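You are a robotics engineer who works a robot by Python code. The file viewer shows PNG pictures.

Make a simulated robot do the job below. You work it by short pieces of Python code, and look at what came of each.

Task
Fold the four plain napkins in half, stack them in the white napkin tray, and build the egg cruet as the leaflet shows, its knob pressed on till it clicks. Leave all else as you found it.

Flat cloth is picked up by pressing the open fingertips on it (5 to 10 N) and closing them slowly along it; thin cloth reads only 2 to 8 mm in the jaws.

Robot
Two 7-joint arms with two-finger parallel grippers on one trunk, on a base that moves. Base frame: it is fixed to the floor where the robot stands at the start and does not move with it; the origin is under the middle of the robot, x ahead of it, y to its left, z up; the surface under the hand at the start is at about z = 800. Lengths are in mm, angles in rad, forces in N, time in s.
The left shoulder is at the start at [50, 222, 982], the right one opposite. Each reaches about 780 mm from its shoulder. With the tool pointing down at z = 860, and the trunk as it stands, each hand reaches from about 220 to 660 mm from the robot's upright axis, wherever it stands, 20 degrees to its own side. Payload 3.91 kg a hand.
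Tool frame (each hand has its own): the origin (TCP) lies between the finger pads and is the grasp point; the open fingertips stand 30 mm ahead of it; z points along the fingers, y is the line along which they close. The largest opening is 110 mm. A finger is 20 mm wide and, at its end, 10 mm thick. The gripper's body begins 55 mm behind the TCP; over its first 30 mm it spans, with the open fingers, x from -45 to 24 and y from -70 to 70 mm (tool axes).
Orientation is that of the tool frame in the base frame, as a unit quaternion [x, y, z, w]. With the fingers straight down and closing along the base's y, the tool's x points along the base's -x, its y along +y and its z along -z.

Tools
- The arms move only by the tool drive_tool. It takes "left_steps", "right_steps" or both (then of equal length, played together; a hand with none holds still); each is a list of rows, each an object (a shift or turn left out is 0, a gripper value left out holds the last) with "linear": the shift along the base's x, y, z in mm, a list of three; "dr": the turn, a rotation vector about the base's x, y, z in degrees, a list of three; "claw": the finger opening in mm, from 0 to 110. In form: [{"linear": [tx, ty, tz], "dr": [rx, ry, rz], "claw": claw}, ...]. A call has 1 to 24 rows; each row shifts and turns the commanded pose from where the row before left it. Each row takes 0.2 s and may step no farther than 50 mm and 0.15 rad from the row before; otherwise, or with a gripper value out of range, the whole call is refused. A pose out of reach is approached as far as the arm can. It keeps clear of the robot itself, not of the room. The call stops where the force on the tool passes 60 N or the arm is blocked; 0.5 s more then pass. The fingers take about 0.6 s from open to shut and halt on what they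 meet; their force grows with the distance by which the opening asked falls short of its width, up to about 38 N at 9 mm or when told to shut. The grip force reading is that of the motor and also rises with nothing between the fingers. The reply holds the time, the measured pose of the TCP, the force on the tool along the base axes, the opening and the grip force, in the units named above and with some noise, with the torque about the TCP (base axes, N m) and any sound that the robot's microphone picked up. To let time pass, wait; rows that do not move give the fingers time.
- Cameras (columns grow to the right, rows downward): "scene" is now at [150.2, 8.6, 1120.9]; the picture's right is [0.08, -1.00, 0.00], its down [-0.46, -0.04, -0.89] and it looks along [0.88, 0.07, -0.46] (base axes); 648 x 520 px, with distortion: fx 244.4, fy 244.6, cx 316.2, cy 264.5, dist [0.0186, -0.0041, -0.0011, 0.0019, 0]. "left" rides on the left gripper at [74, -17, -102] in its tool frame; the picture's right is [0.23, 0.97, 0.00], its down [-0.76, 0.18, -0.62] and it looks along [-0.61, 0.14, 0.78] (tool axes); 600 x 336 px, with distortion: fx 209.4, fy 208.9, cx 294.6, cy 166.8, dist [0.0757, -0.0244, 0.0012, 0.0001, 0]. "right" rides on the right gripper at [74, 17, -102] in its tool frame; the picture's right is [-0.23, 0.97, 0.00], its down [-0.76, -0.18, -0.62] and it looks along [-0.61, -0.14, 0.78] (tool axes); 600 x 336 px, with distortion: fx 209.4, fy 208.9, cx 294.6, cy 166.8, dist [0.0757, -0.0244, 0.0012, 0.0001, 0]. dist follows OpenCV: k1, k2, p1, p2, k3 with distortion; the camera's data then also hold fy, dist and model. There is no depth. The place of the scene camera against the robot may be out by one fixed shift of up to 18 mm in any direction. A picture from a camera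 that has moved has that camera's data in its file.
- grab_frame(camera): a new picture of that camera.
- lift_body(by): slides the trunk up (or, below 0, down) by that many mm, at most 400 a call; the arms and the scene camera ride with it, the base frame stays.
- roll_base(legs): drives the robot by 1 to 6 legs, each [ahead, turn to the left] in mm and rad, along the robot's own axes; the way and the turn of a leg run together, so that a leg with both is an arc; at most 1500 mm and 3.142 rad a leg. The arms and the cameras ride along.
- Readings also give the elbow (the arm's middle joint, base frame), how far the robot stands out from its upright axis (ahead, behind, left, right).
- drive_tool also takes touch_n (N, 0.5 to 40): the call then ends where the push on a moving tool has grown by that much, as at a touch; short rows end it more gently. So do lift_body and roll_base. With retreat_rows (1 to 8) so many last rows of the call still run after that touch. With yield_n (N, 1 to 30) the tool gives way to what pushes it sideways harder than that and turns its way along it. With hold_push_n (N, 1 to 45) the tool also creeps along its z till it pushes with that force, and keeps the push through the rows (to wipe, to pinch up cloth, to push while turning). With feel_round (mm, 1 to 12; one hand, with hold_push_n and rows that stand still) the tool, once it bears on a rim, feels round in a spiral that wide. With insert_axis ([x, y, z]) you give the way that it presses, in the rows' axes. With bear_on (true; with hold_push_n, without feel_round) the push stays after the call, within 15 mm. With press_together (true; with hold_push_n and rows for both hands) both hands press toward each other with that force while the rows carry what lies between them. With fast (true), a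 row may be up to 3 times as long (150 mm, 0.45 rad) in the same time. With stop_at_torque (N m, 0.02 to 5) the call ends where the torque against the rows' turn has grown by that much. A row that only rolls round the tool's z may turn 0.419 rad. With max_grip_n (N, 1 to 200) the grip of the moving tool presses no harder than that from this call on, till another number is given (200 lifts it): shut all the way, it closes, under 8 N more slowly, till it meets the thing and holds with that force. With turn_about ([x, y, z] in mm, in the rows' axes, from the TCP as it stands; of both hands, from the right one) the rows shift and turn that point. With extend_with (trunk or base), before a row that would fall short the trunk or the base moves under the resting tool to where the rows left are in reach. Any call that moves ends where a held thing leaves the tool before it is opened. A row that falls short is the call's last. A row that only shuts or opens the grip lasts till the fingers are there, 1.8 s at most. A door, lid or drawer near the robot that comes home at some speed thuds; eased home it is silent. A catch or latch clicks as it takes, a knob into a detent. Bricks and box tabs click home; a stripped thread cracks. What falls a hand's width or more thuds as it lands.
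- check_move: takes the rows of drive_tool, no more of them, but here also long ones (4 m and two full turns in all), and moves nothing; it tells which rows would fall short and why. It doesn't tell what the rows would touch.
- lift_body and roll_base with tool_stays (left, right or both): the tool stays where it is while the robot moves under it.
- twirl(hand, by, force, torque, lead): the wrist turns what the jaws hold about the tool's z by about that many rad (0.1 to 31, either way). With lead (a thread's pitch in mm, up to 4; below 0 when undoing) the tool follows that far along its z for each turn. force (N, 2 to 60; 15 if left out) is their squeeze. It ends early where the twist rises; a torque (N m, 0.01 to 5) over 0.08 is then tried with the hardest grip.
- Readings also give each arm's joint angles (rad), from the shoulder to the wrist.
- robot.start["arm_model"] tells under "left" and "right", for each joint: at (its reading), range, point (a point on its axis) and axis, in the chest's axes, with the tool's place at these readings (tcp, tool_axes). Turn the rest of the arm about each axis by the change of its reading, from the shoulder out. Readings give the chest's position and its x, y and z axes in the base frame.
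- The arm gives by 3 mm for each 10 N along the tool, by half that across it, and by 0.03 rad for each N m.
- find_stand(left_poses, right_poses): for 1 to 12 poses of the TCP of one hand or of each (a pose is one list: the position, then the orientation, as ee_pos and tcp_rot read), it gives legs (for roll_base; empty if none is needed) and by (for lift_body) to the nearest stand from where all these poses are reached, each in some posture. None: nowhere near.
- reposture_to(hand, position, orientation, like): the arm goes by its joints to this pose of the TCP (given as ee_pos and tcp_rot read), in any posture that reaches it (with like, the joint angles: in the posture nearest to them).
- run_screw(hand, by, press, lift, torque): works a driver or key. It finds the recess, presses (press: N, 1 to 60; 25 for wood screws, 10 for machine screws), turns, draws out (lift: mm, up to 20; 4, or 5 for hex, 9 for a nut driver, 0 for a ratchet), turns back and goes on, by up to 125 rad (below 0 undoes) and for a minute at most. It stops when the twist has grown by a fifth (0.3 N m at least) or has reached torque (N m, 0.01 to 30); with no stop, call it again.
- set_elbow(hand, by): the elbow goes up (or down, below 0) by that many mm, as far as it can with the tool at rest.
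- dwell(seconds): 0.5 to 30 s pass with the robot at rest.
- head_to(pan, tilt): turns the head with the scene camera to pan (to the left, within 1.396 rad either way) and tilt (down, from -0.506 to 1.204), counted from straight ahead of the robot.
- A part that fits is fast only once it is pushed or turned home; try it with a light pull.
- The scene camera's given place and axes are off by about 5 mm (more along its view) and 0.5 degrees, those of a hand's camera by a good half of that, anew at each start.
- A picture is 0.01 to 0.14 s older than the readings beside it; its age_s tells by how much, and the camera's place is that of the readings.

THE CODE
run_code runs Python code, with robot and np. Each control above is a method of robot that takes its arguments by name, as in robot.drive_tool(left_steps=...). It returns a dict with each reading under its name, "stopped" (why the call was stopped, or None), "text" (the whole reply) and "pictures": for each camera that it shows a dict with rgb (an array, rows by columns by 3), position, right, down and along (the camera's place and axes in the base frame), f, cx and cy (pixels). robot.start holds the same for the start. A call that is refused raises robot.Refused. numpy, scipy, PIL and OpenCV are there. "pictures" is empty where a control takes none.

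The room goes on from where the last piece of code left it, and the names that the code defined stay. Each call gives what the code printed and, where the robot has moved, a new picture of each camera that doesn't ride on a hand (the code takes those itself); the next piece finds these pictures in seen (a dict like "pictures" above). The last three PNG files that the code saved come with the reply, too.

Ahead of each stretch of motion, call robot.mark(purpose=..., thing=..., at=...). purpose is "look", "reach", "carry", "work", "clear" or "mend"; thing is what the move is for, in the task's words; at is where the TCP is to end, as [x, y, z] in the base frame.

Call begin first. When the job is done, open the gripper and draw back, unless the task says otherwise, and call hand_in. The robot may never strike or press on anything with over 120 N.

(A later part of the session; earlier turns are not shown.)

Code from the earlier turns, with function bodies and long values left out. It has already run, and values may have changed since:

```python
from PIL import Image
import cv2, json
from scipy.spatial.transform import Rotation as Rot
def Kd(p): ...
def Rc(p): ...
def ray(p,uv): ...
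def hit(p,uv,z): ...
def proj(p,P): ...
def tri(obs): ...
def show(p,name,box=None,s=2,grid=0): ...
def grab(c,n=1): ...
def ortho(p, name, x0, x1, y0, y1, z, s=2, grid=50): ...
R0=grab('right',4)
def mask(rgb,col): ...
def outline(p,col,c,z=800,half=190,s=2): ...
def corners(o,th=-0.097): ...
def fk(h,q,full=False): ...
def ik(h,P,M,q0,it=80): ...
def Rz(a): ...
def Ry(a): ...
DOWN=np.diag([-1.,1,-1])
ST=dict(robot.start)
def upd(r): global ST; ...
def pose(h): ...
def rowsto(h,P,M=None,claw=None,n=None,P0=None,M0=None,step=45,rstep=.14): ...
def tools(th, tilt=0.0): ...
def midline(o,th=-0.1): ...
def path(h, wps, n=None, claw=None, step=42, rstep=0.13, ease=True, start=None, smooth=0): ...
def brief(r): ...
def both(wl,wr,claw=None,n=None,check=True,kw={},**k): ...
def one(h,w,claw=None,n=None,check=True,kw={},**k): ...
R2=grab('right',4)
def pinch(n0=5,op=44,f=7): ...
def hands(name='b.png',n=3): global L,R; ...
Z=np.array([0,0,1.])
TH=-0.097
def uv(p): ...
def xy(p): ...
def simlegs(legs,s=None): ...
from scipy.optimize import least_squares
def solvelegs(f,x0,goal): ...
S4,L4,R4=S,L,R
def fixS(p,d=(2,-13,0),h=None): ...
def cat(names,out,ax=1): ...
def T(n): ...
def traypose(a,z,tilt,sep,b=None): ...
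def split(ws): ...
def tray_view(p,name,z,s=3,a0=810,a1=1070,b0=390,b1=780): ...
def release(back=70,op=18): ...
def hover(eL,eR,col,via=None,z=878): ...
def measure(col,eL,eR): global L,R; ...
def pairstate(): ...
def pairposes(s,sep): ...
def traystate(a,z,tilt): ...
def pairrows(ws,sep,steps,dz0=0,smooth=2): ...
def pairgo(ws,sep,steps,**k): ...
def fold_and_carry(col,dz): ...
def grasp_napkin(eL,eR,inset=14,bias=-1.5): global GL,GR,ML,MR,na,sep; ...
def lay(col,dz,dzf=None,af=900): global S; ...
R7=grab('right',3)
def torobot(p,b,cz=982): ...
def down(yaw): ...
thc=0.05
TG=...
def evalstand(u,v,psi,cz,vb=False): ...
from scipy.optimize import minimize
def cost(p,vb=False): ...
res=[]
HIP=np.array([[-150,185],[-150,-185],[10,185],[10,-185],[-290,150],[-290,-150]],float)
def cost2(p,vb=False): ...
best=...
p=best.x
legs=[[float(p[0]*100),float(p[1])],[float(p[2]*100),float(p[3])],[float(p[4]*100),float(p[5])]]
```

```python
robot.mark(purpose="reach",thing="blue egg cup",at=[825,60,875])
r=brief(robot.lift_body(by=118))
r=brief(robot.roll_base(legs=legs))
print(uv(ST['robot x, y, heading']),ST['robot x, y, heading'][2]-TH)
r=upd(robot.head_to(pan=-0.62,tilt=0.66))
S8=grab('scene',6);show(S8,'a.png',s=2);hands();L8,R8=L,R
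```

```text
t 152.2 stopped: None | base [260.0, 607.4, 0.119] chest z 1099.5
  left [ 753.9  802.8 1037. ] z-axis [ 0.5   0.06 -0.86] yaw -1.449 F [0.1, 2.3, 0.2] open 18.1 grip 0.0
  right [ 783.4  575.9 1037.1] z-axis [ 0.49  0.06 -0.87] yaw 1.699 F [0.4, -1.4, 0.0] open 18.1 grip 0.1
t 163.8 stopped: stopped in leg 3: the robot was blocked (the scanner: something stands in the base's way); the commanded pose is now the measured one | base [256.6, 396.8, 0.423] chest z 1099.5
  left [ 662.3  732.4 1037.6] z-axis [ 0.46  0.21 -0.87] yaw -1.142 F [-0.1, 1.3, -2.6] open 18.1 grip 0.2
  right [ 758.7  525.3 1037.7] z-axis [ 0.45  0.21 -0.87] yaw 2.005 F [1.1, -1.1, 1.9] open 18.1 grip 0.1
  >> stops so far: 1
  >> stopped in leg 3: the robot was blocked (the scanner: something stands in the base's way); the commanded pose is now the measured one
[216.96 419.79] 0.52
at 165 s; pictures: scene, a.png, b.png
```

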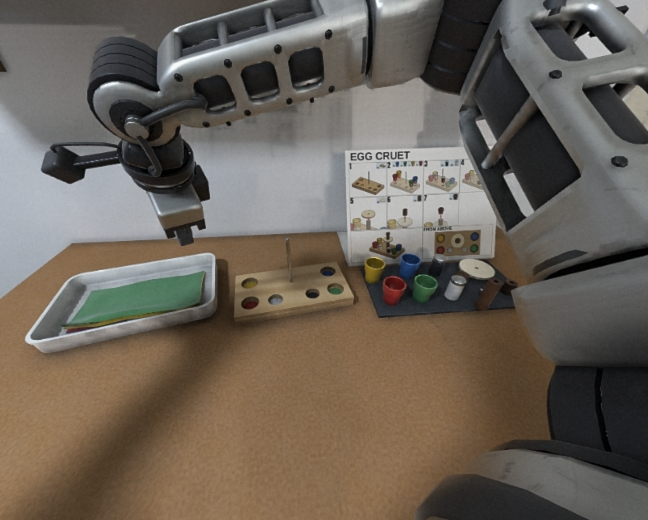

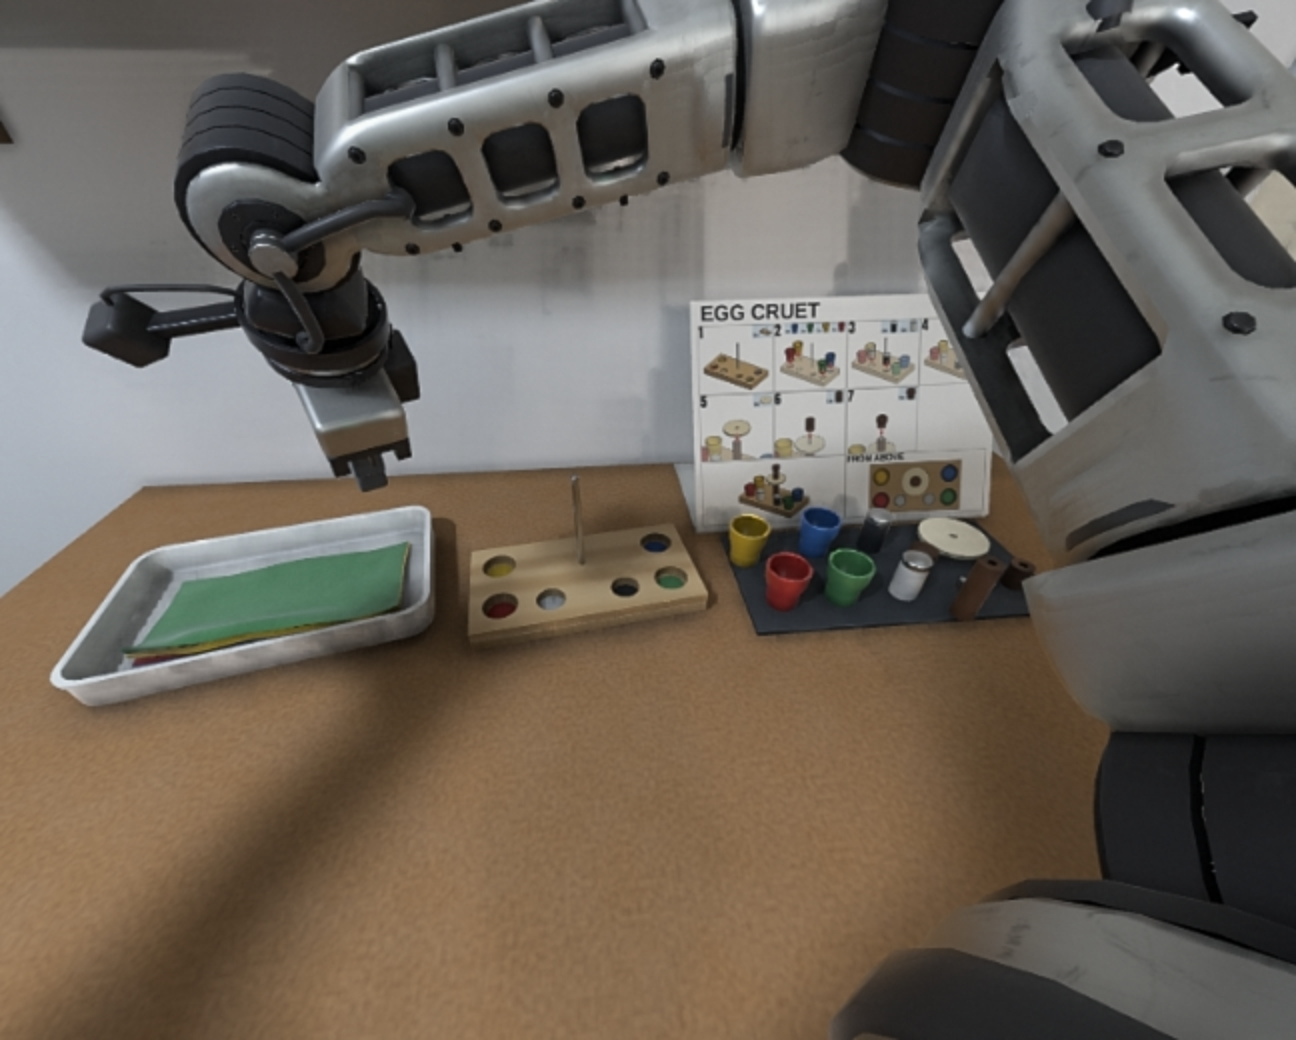

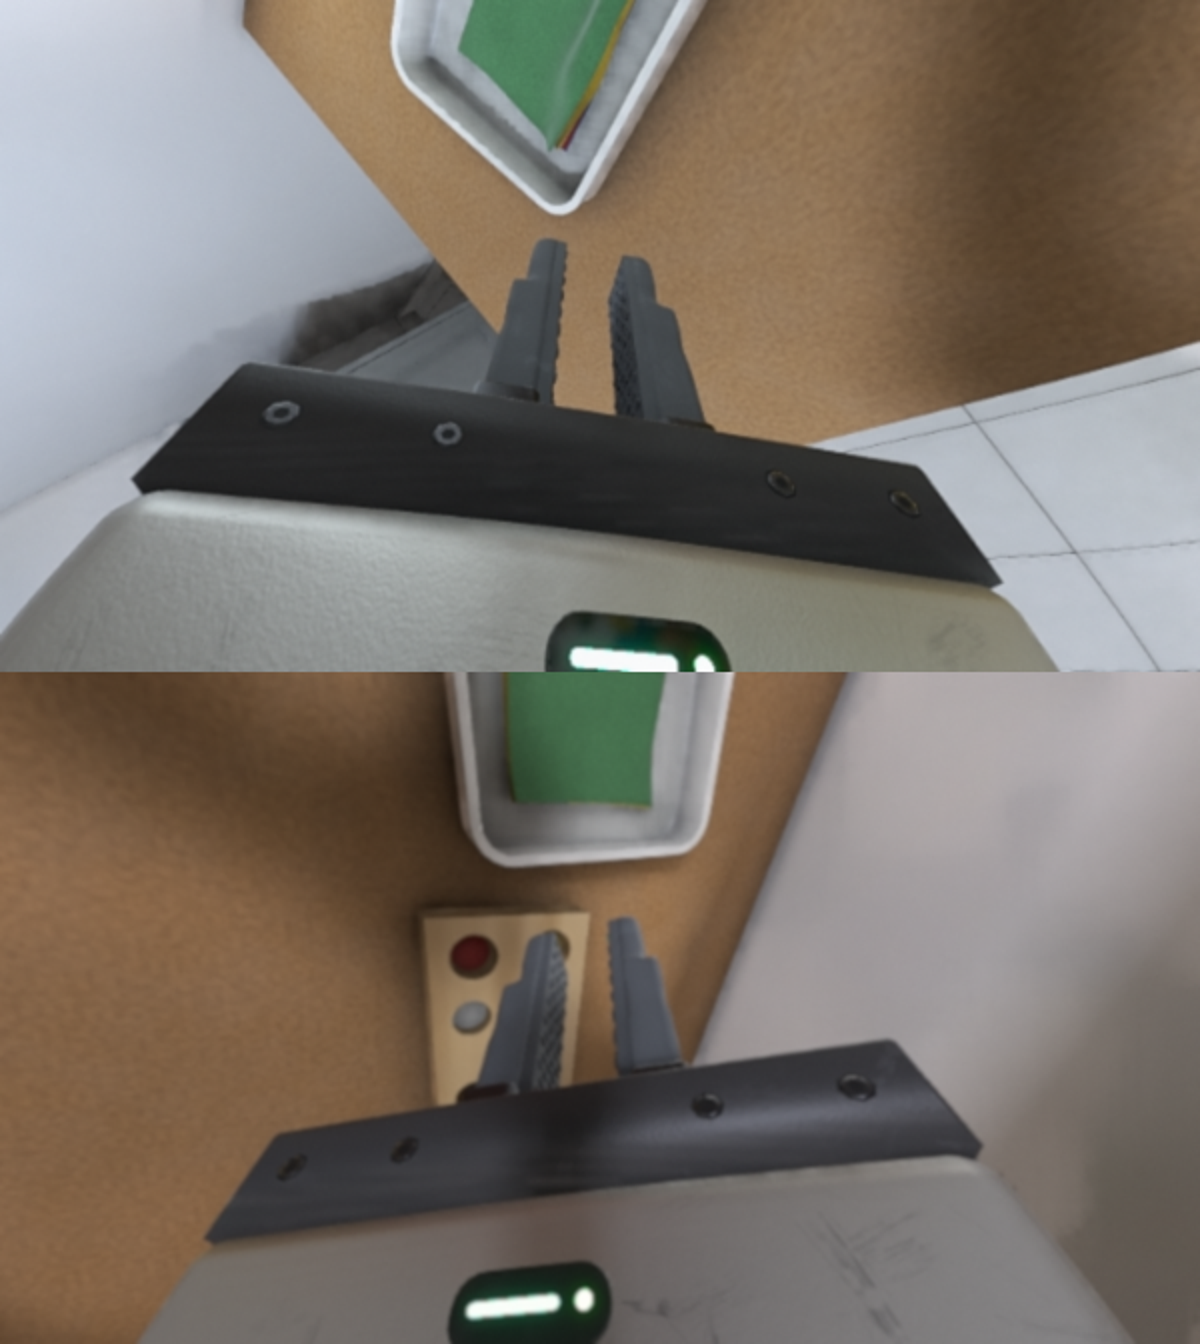

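```python
YC=-0.75
views={}
def snap(name,n=5,scene=False):
    p=grab('right',n);p['P'],p['M']=pose('right');views[name]=p
    if scene: views[name+'_s']=grab('scene',5)
    return p
r=one('right',[((790,440,1010),down(-0.9))],claw=60,step=35,rstep=.11);A=snap('A')
r=one('right',[((805,290,985),down(YC))],step=35);B=snap('B')
r=one('right',[((822,64,935),down(YC))],step=35);C=snap('C',scene=True)
show(A,'a.png',(100,0,520,230),3.5);show(B,'b.png',(100,0,520,230),3.5);show(C,'c.png',(100,0,520,230),3.5)
```

```text
t 167.0 stopped: None | base [256.6, 396.8, 0.423] chest z 1099.5
  left [ 662.3  732.4 1037.6] z-axis [ 0.46  0.21 -0.87] yaw -1.142 F [0.1, 1.5, -2.3] open 18.1 grip 0.0
  right [ 789.8  440.4 1010.5] z-axis [ 0.  0. -1.] yaw 2.241 F [-0.2, 1.4, 1.8] open 59.6 grip 0.0
  >> right joints allow a turn about the tool's z of: [4.189, -1.92]
  >> stops so far: 1
t 168.6 stopped: None | base [256.6, 396.8, 0.423] chest z 1099.6
  left [ 662.3  732.3 1037.6] z-axis [ 0.46  0.21 -0.87] yaw -1.142 F [-0.3, 2.6, -1.3] open 18.1 grip 0.0
  right [805.2 288.8 984.9] z-axis [ 0. -0. -1.] yaw 2.39 F [-0.7, 0.7, 0.7] open 59.6 grip 0.0
  >> right joints allow a turn about the tool's z of: [4.363, -1.571]
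  >> stops so far: 1
t 170.7 stopped: None | base [256.6, 396.8, 0.423] chest z 1099.1
  left [ 662.3  732.5 1037.6] z-axis [ 0.46  0.21 -0.87] yaw -1.142 F [-0.5, 2.2, 0.2] open 18.1 grip 0.0
  right [821.8  65.  934.2] z-axis [-0. -0. -1.] yaw 2.39 F [0.5, 0.7, 1.0] open 59.6 grip 0.1
  >> right joints allow a turn about the tool's z of: [4.887, -0.873]
  >> stops so far: 1
at 171 s; pictures: scene, a.png, b.png, c.png
```

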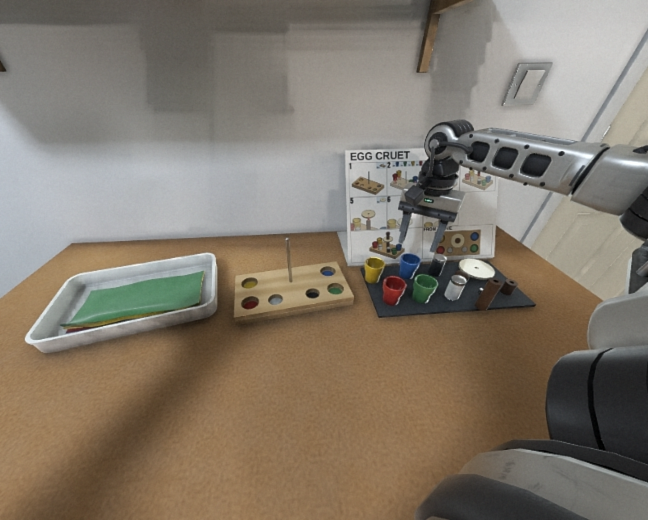

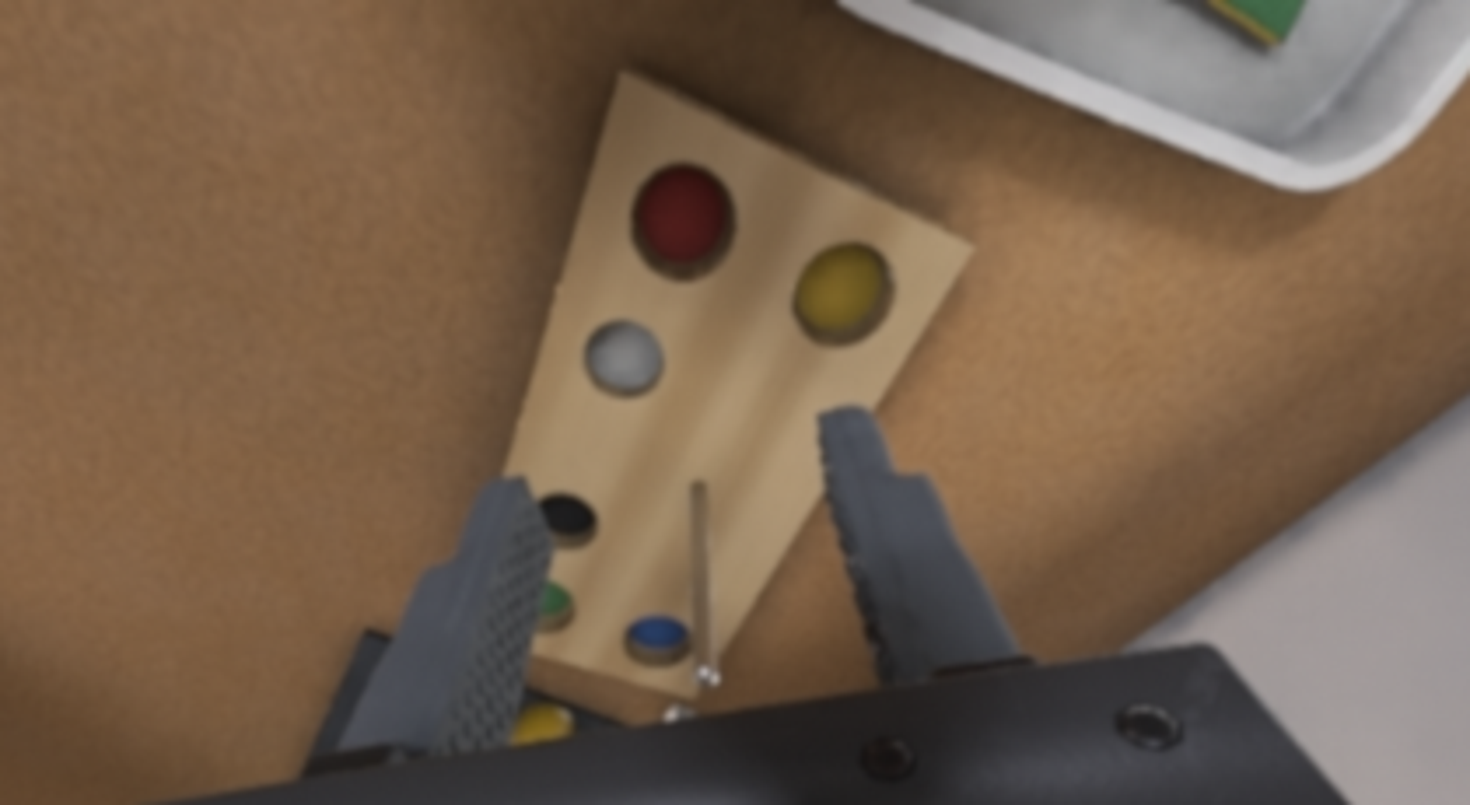

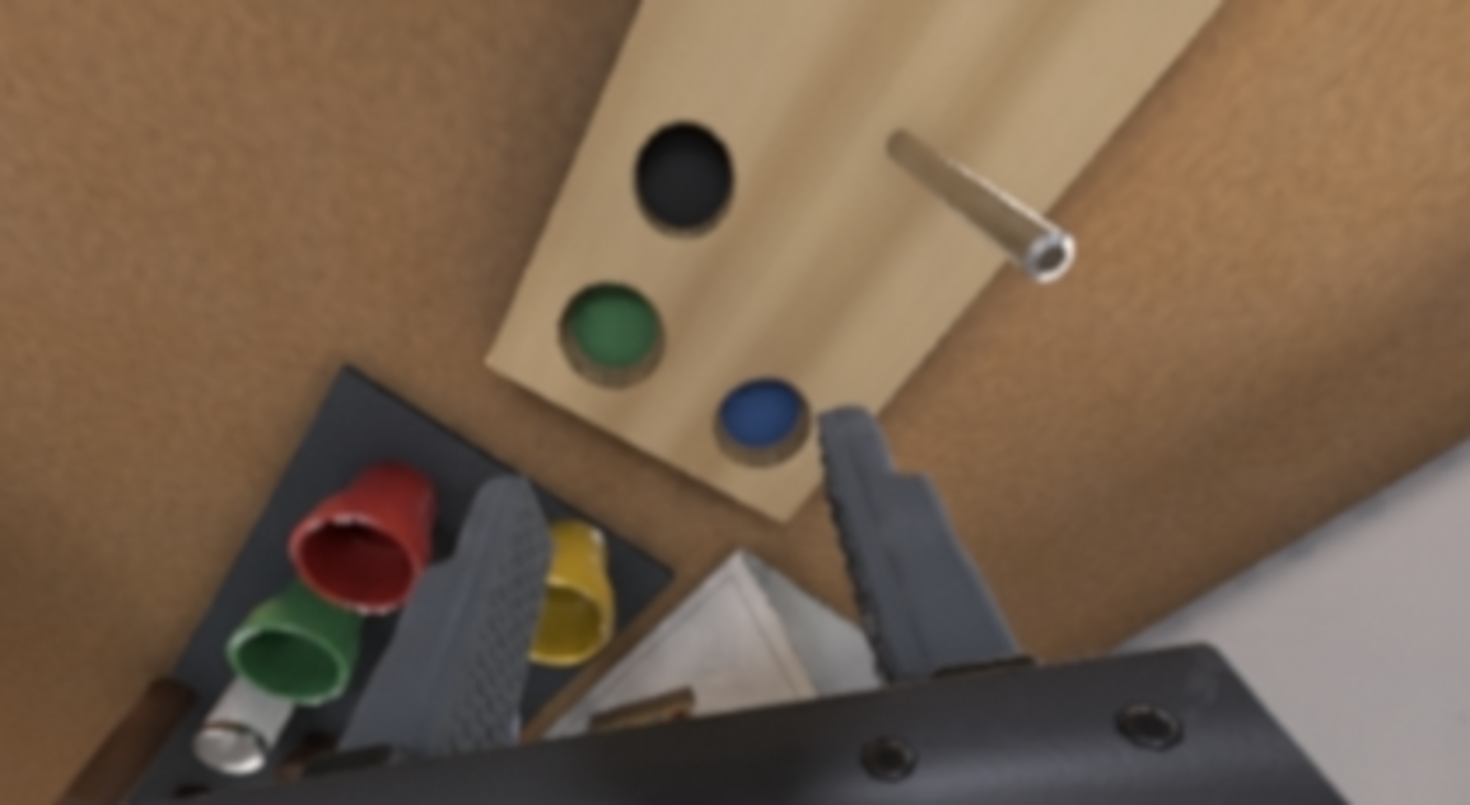

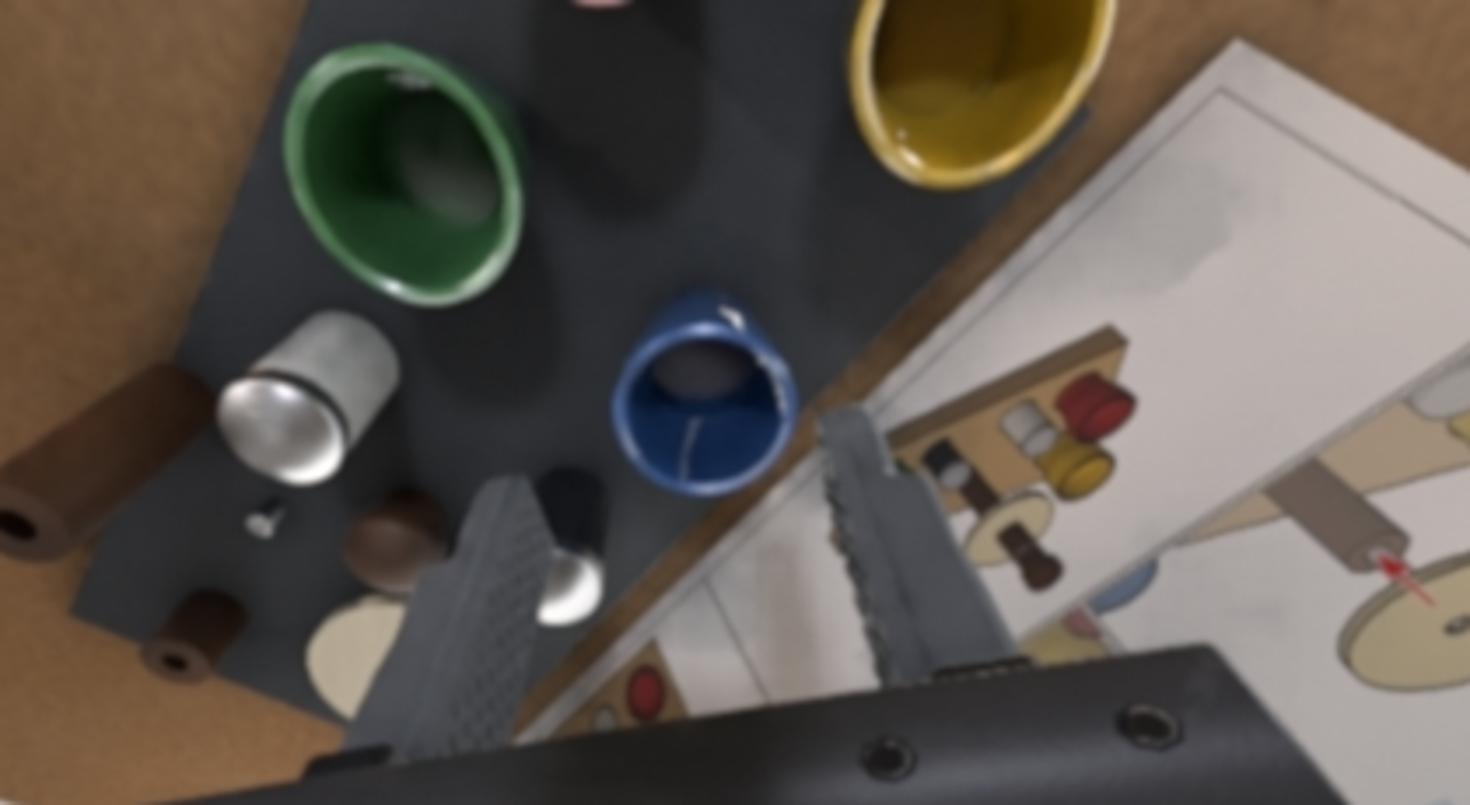

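```python
from scipy.ndimage import map_coordinates,gaussian_filter1d
CAL={'dp':np.zeros(3),'dr':np.zeros(3)}   # right camera correction, tool axes
def cal(p,x=None):
    dp,dr=(CAL['dp'],CAL['dr']) if x is None else (x[:3],x[3:6])
    M=p['M'];q=dict(p);q['position']=p['position']+M@dp;D=Rot.from_rotvec(M@dr).as_matrix()
    for k in('right','down','along'):q[k]=D@p[k]
    return q
def edges(p,c,r,w=3.,angs=None,sign=0,n=60,thr=6):
    img=np.asarray(p['rgb'],float);out=[];rr=np.arange(-w,w+.01,.125)
    for a in (np.linspace(0,2*np.pi,n,endpoint=False) if angs is None else angs):
        P=np.array(c,float)+np.outer(r+rr,[np.cos(a),np.sin(a),0]);u=proj(p,P)
        if u.min()<1 or u[:,0].max()>img.shape[1]-2 or u[:,1].max()>img.shape[0]-2:continue
        v=np.array([map_coordinates(img[...,k],[u[:,1],u[:,0]],order=1) for k in range(3)]).T
        ds=np.linalg.norm(u[-1]-u[0])/(len(u)-1);g=gaussian_filter1d(v,max(.45/ds,.5),axis=0,order=1,mode='nearest')/ds
        m=np.linalg.norm(g,axis=1) if sign==0 else np.maximum(sign*g.sum(1)/1.73,0)
        i=np.argmax(m)
        if i<2 or i>len(m)-3 or m[i]<thr:continue
        d=(m[i-1]-m[i+1])/(2*(m[i-1]-2*m[i]+m[i+1]));out.append(u[i]+d*(u[i+1]-u[i-1])/2)
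    return np.array(out).reshape(-1,2)
def fitc(p,c,r,w=3.,fixr=False,it=3,tol=.45,**k):
    c=np.array(c,float)
    for j in range(it):
        E=edges(p,c,r,w if j==0 else max(1.5,w/2),**k);X=hit(p,E,c[2])[:,:2]
        f=lambda x:np.linalg.norm(X-x[:2],axis=1)-(r if fixr else x[2])
        s=least_squares(f,[c[0],c[1],r],loss='cauchy',f_scale=.3);c[:2]=s.x[:2];r=r if fixr else s.x[2]
    e=f(s.x);ok=np.abs(e)<tol
    return c,r,E[ok],e[ok].std()
def overlay(p,name,circs=(),pts=(),box=(100,0,520,230),s=3.5):
    show(p,T('o'),box,s);im=np.array(Image.open(T('o')))
    tp=lambda u:(int(round((u[0]+.5-box[0])*s*16)),int(round((u[1]+.5-box[1])*s*16)))
    for c,r in circs:
        a=np.linspace(0,2*np.pi,40)
        for u in proj(p,np.array(c)+r*np.c_[np.cos(a),np.sin(a),0*a]):cv2.circle(im,tp(u),16,(0,255,255),-1,cv2.LINE_AA,4)
    for u in pts:cv2.circle(im,tp(u),20,(255,0,255),-1,cv2.LINE_AA,4)
    Image.fromarray(im).save(name)
z2=lambda X,Y:(100+X/3.5-.5,Y/3.5-.5)
print('blue socket',tri([(A,z2(657,640)),(B,z2(762,422))]),'black',tri([(A,z2(564,521)),(B,z2(684,179))]))
print('rod top',tri([(A,z2(707,677)),(B,z2(1049,257))]),'rod foot',tri([(A,z2(699,486)),(B,z2(901,145))]))
print('green cup',tri([(B,z2(290,658)),(C,z2(403,175))]),'salt',tri([(B,z2(231,746)),(C,z2(281,428))]))
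OBS={}
for nm,p,init in(('A',A,{'red':(683,221),'yellow':(843,293),'salt':(624,358),'pepper':(564,521),'blue':(657,640)}),('B',B,{'pepper':(684,179),'green':(611,335),'blue':(762,422)})):
    pts=[];cs=[]
    for k,u in init.items():
        c,r,E,e=fitc(p,hit(p,z2(*u),829),15.5 if k in('salt','pepper') else 18.5,sign=1);OBS[(nm,'s_'+k)]=E;print(nm,k,c,round(r,2),len(E),round(e,2));pts+=list(E)
    overlay(p,nm.lower()+'.png',pts=pts)
pts=[]
for k,u in {'blue':(706,408),'green':(403,175),'yellow':(985,50)}.items():
    c,r,E,e=fitc(C,hit(C,z2(*u),859),24,sign=-1);OBS[('C','c_'+k)]=E;print(k,c,round(r,2),len(E),round(e,2));pts+=list(E)
overlay(C,'c.png',pts=pts)
```

```text
blue socket (array([859.3 , 261.37, 823.35]), [array([0.2, 0.1]), array([-0.2, -0.2])]) black (array([788.37, 312.86, 824.45]), [array([0., 0.]), array([-0.1, -0. ])])
rod top (array([838.15, 356.3 , 944.06]), [array([0.2, 0.1]), array([-0.3, -0.2])]) rod foot (array([837.79, 356.6 , 823.99]), [array([0.3, 0.2]), array([-0.5, -0.4])])
green cup (array([746.99,  66.96, 853.18]), [array([-0.4, -0.1]), array([0.8, 0.4])]) salt (array([741.07, -10.54, 851.22]), [array([-0.4, -0. ]), array([0.7, 0.1])])
A red [784.31 451.31 829.  ] 18.48 60 0.11
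A yellow [848.71 454.71 829.  ] 18.64 59 0.15
A salt [784.04 397.55 829.  ] 15.88 60 0.11
A pepper [788.1  314.91 829.  ] 15.36 43 0.09
A blue [857.78 264.87 829.  ] 18.25 60 0.12
B pepper [788.65 312.57 829.  ] 15.48 60 0.15
B green [794.33 258.86 829.  ] 18.68 60 0.09
B blue [858.53 262.2  829.  ] 18.56 58 0.11
blue [830.81  60.06 859.  ] 23.66 54 0.22
green [748.98  66.89 859.  ] 23.9 57 0.14
yellow [830.8  151.08 859.  ] 23.86 33 0.2
at 171 s; pictures: a.png, b.png, c.png
```

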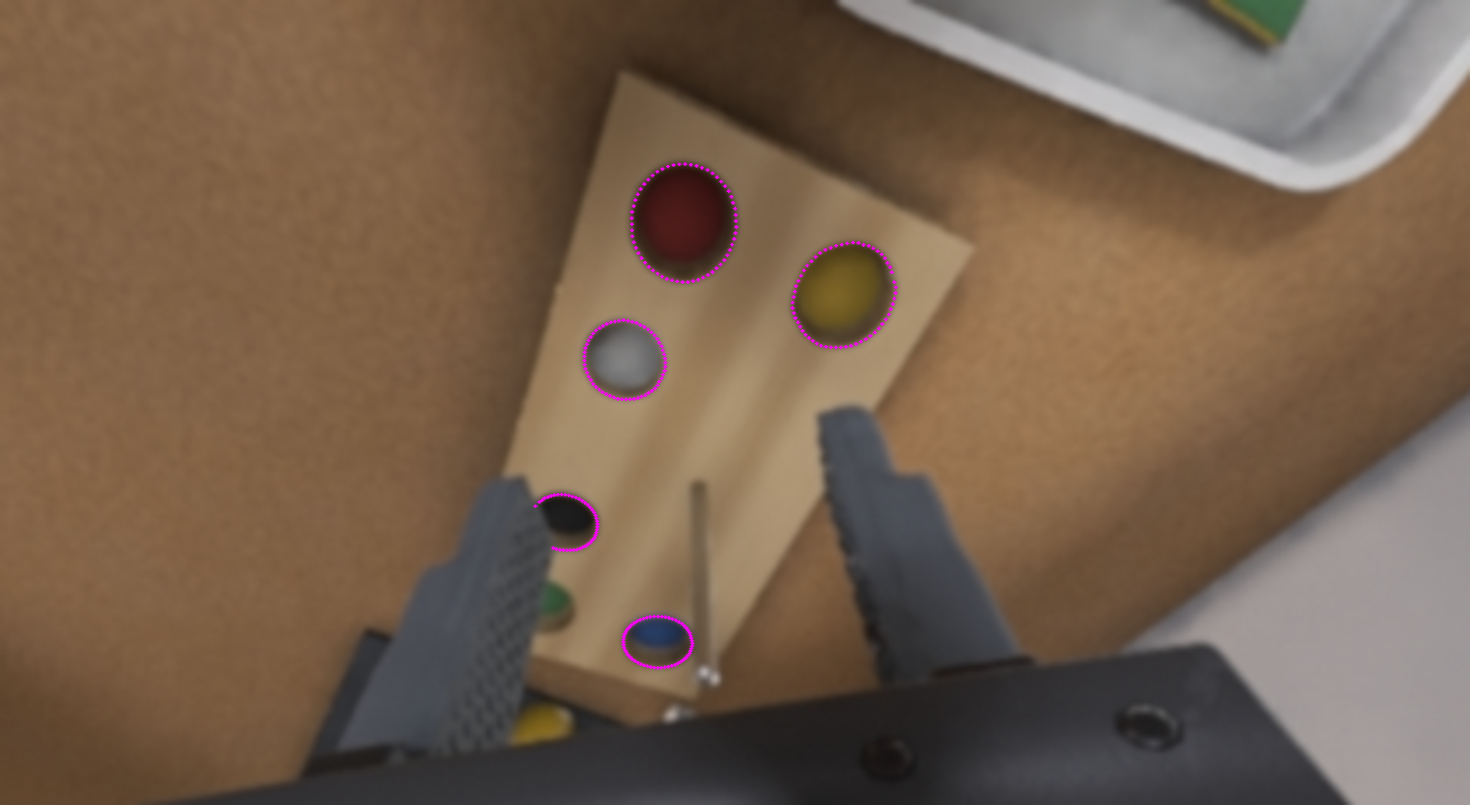

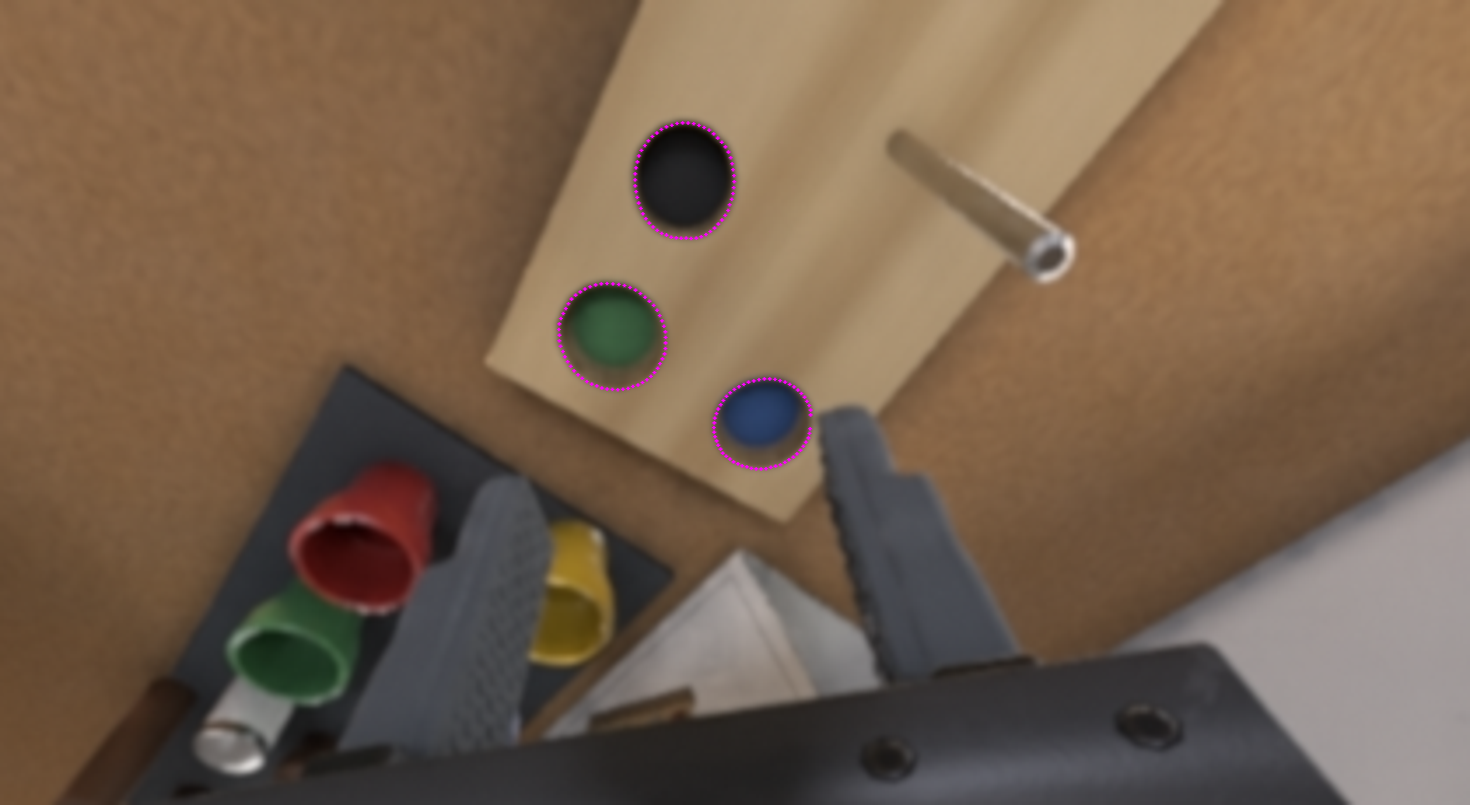

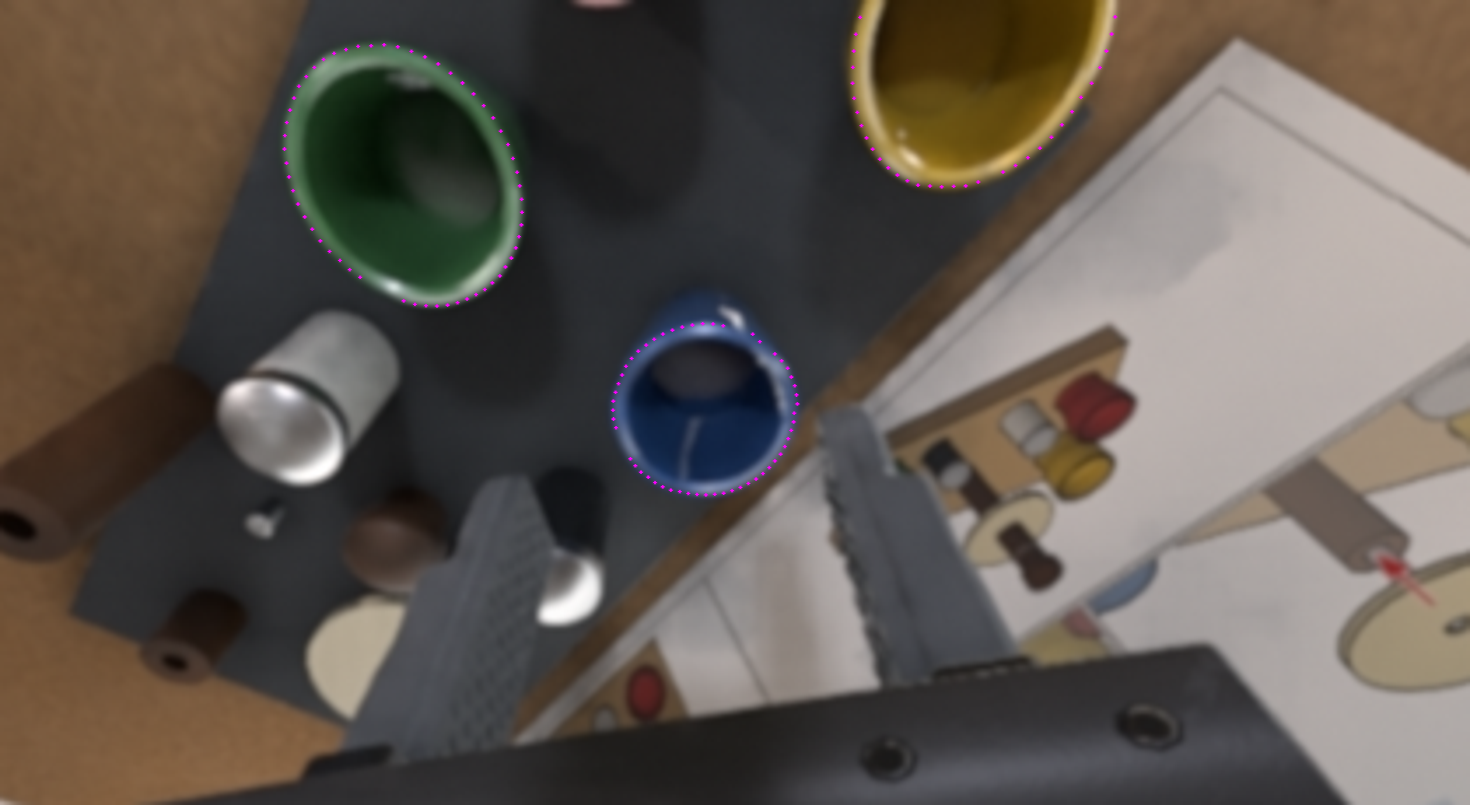

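```python
Rm=np.mean([v['M'].T@Rc(v) for v in(A,B,C)],0);U,_,Vt=np.linalg.svd(Rm);Rm=U@Vt
pm=np.mean([v['M'].T@(v['position']-v['P']) for v in(A,B,C)],0);print(pm)
def addview(nm,p):
    p=dict(p);p['M']=Rc(p)@Rm.T;p['P']=p['position']-p['M']@pm;views[nm]=p;return p
for nm,p in(('R0',R0),('R2',R2),('R4',R4),('R7',R7),('R8',R8)):addview(nm,p)
W={'s_red':[784.5,451,824],'s_yellow':[849.5,454,824],'s_salt':[784.5,396,824],'s_pepper':[788.5,312.5,824],'s_green':[794.5,257.5,824],'s_blue':[859.5,261,824],
   'c_blue':[832,58.5,855],'c_green':[748.5,66,855],'c_yellow':[832,151,855],'c_red':[755,135,855]}
RAD={'s_red':18.8,'s_yellow':18.8,'s_green':18.8,'s_blue':18.8,'s_salt':15.8,'s_pepper':15.8,'c_blue':24.3,'c_green':24.3,'c_yellow':24.3,'c_red':24.3}
pts={}
for nm,ks in(('R4',['s_red','s_yellow','s_salt','s_pepper']),('R8',['s_red','s_salt']),('R7',['c_red','c_yellow','c_blue','c_green']),('B',['c_red','c_green'])):
    for k in ks:
        try:
            c,r,E,e=fitc(views[nm],W[k],RAD[k],w=4,sign=1 if k[0]=='s' else -1,tol=.7);print(nm,k,c,round(r,2),len(E),round(e,2))
            if len(E)>30 and abs(r-RAD[k])<1.2:OBS[(nm,k)]=E;pts.setdefault(nm,[]).extend(E)
        except Exception as ex:print(nm,k,ex)
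def subcorner(p,P):
    g=cv2.cvtColor(p['rgb'],cv2.COLOR_RGB2LAB)[...,2];u=proj(p,P).astype('f4').reshape(1,1,2)
    return cv2.cornerSubPix(g,u,(5,5),(-1,-1),(3,50,.001))[0,0].astype(float)
PO={}
for nm,k,P in(('R0','nR',(404,-177,801)),('R2','nR',(400,-180,801)),('R0','fR',(645,-203,801)),('R2','fR',(646,-208,801))):PO[(nm,k)]=subcorner(views[nm],np.array(P,float));print(nm,k,PO[(nm,k)],hit(views[nm],PO[(nm,k)],801))
PO[('A','rod')]=np.array(z2(707,677));PO[('B','rod')]=np.array(z2(1049,257))
WP={'nR':[402,-178,801],'fR':[645,-205,801],'rod':[838,356,944]}
def BA(vb=True):
    vs=sorted({k[0] for k in list(OBS)+list(PO)});ks=sorted({k[1] for k in OBS});ps=sorted({k[1] for k in PO})
    grp=lambda k:k[0]+('S' if k[2:] in('salt','pepper') else 'L') if k[0] in 'sc' and k[1]=='_' else k
    gs=sorted({grp(k) for k in ks});zg=lambda k:k[0] if k[:2] in('s_',) else grp(k);zs=sorted({zg(k) for k in ks})
    x0=np.r_[CAL['dp'],CAL['dr'],np.zeros(6*len(vs)),np.ravel([W[k][:2] for k in ks]),[np.mean([RAD[k] for k in ks if grp(k)==g]) for g in gs],[np.mean([W[k][2] for k in ks if zg(k)==g]) for g in zs],np.ravel([WP[k] for k in ps])]
    def un(x):
        i=6;V=x[i:i+6*len(vs)].reshape(-1,6);i+=6*len(vs);XY=x[i:i+2*len(ks)].reshape(-1,2);i+=2*len(ks);Rr=x[i:i+len(gs)];i+=len(gs);Zz=x[i:i+len(zs)];i+=len(zs);return V,XY,Rr,Zz,x[i:].reshape(-1,3)
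    def f(x):
        V,XY,Rr,Zz,PP=un(x);cams={v:cal(views[v],x[:6]+V[i]) for i,v in enumerate(vs)};out=[x[:3]/2.5,x[3:6]/.006,(V[:,:3]/.4).ravel(),(V[:,3:]/.0012).ravel()]
        for (v,k),E in OBS.items():
            X=hit(cams[v],E,Zz[zs.index(zg(k))]);d=np.linalg.norm(X[0]-cams[v]['position'])/209
            out.append((np.linalg.norm(X[:,:2]-XY[ks.index(k)],axis=1)-Rr[gs.index(grp(k))])/d/.6)
        for (v,k),u in PO.items():out.append((proj(cams[v],PP[ps.index(k)])-u)/.4)
        for k in('nR','fR'):out.append([(PP[ps.index(k)][2]-801)/.5])
        return np.concatenate(out)
    s=least_squares(f,x0,x_scale='jac',loss='soft_l1',f_scale=2);V,XY,Rr,Zz,PP=un(s.x);sd=np.sqrt(np.diag(np.linalg.inv(s.jac.T@s.jac)))
    CAL['dp']=s.x[:3];CAL['dr']=s.x[3:6]
    for i,k in enumerate(ks):W[k]=np.r_[XY[i],Zz[zs.index(zg(k))]];RAD[k]=Rr[gs.index(grp(k))]
    for i,k in enumerate(ps):WP[k]=PP[i]
    if vb:
        print('dp',s.x[:3],sd[:3],'dr deg',np.degrees(s.x[3:6]),np.degrees(sd[3:6]));print({v:V[i,:3].round(2).tolist() for i,v in enumerate(vs)})
        for k in ks:print(k,W[k],round(RAD[k],2))
        print(WP)
BA()
overlay(views['R7'],'a.png',pts=pts.get('R7',[]),box=(360,0,600,230),s=4);overlay(views['B'],'b.png',pts=pts.get('B',[]))
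```

```text
[  73.3    16.79 -102.03]
R4 s_red [781.69 450.76 824.  ] 18.82 60 0.11
R4 s_yellow [847.43 454.31 824.  ] 19.1 60 0.13
R4 s_salt [781.52 396.18 824.  ] 16.12 56 0.21
R4 s_pepper [785.66 311.75 824.  ] 15.47 60 0.12
R8 s_red [785.15 451.64 824.  ] 18.6 60 0.13
R8 s_salt [784.78 397.36 824.  ] 16.07 60 0.16
R7 c_red [749.95 135.58 855.  ] 25.05 47 0.3
R7 c_yellow [827.82 151.47 855.  ] 24.87 42 0.32
R7 c_blue [827.97  58.61 855.  ] 25.11 25 0.26
R7 c_green [744.25  65.66 855.  ] 25.22 41 0.35
B c_red [754.95 134.54 855.  ] 25.16 38 0.3
B c_green [748.91  65.15 855.  ] 24.97 43 0.34
R0 nR [289.4   83.02] [ 402.31 -178.74  801.  ]
R2 nR [174.04 138.64] [ 400.77 -180.26  801.  ]
R0 fR [302.68 187.36] [ 648.18 -206.77  801.  ]
R2 fR [445.6   78.92] [ 645.59 -208.    801.  ]
dp [ 3.71  2.23 -2.87] [0.74 0.77 1.  ] dr deg [ 0.13 -0.02  0.02] [0.1  0.1  0.09]
{'A': [0.43, 0.04, 0.01], 'B': [0.16, -0.04, 0.48], 'C': [-0.19, -0.09, -0.66], 'R0': [-0.11, -0.01, -0.07], 'R2': [-0.0, -0.11, -0.0], 'R4': [-0.15, 0.12, 0.13], 'R7': [0.08, 0.12, 0.09], 'R8': [-0.1, 0.04, -0.13]}
c_blue [831.29  61.15 856.7 ] 24.78
c_green [746.77  68.33 856.7 ] 24.78
c_red [752.71 138.23 856.7 ] 24.78
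c_yellow [831.14 155.16 856.7 ] 24.78
s_blue [857.82 265.28 827.84] 18.8
s_green [792.8  261.82 827.84] 18.8
s_pepper [787.07 316.2  827.84] 15.84
s_red [783.33 454.67 827.84] 18.8
s_salt [783.03 400.23 827.84] 15.84
s_yellow [848.66 458.17 827.84] 18.8
{'nR': array([ 400.04, -177.86,  800.94]), 'fR': array([ 648.97, -205.98,  800.94]), 'rod': array([836.69, 360.48, 946.59])}
at 171 s; pictures: a.png, b.png
```

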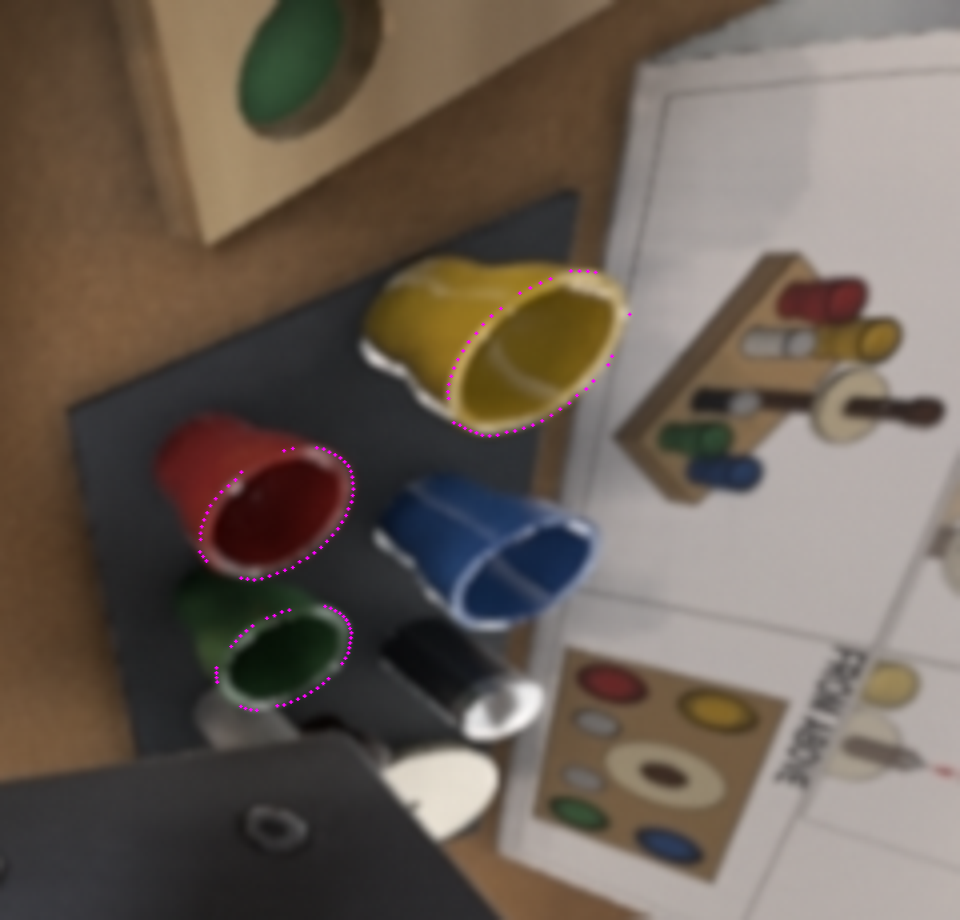

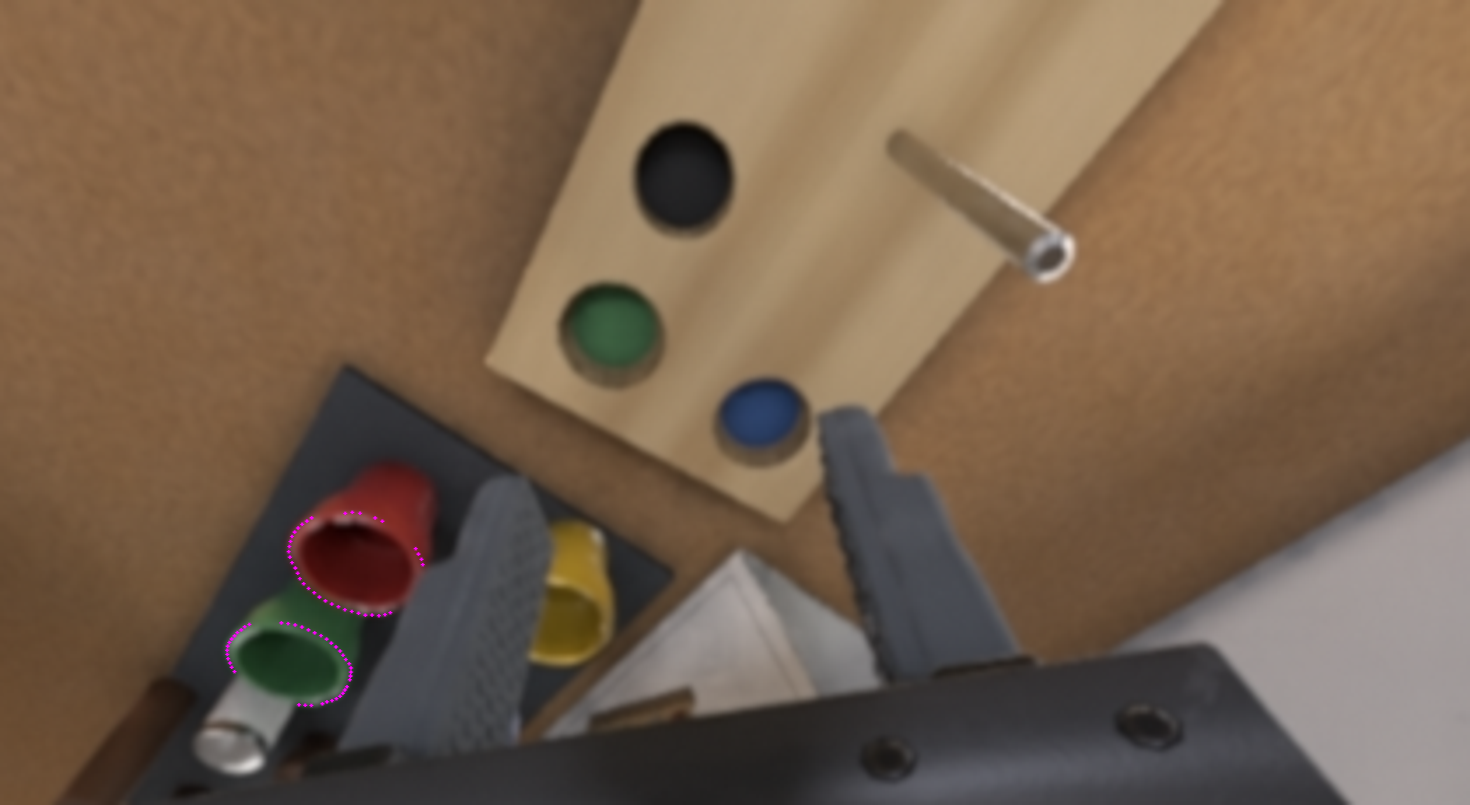

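```python
def fingerlines(p,op,name,box,s):
    show(p,T('o'),box,s);im=np.array(Image.open(T('o')))
    tp=lambda u:(int(round((u[0]+.5-box[0])*s*16)),int(round((u[1]+.5-box[1])*s*16)))
    for q,col in((p,(255,0,0)),(cal(p),(0,255,0))):
        for sg in(1,-1):
            for poly in([(10,op/2,5),(10,op/2,30),(10,op/2+10,30),(10,op/2+10,5)],[(10,op/2,30),(-10,op/2,30),(-10,op/2,5)]):
                U=[proj(q,p['P']+p['M']@np.array([x,sg*y,z])) for x,y,z in poly]
                for a,b in zip(U[:-1],U[1:]):cv2.line(im,tp(a),tp(b),col,1,cv2.LINE_AA,4)
    Image.fromarray(im).save(name)
fingerlines(A,59.6,'a.png',(210,100,380,200),8)
fingerlines(views['R0'],110,'b.png',(170,90,440,200),5)
fingerlines(views['R8'],18.1,'c.png',(240,105,350,195),10)
```

```text
at 171 s; pictures: a.png, b.png, c.png
```

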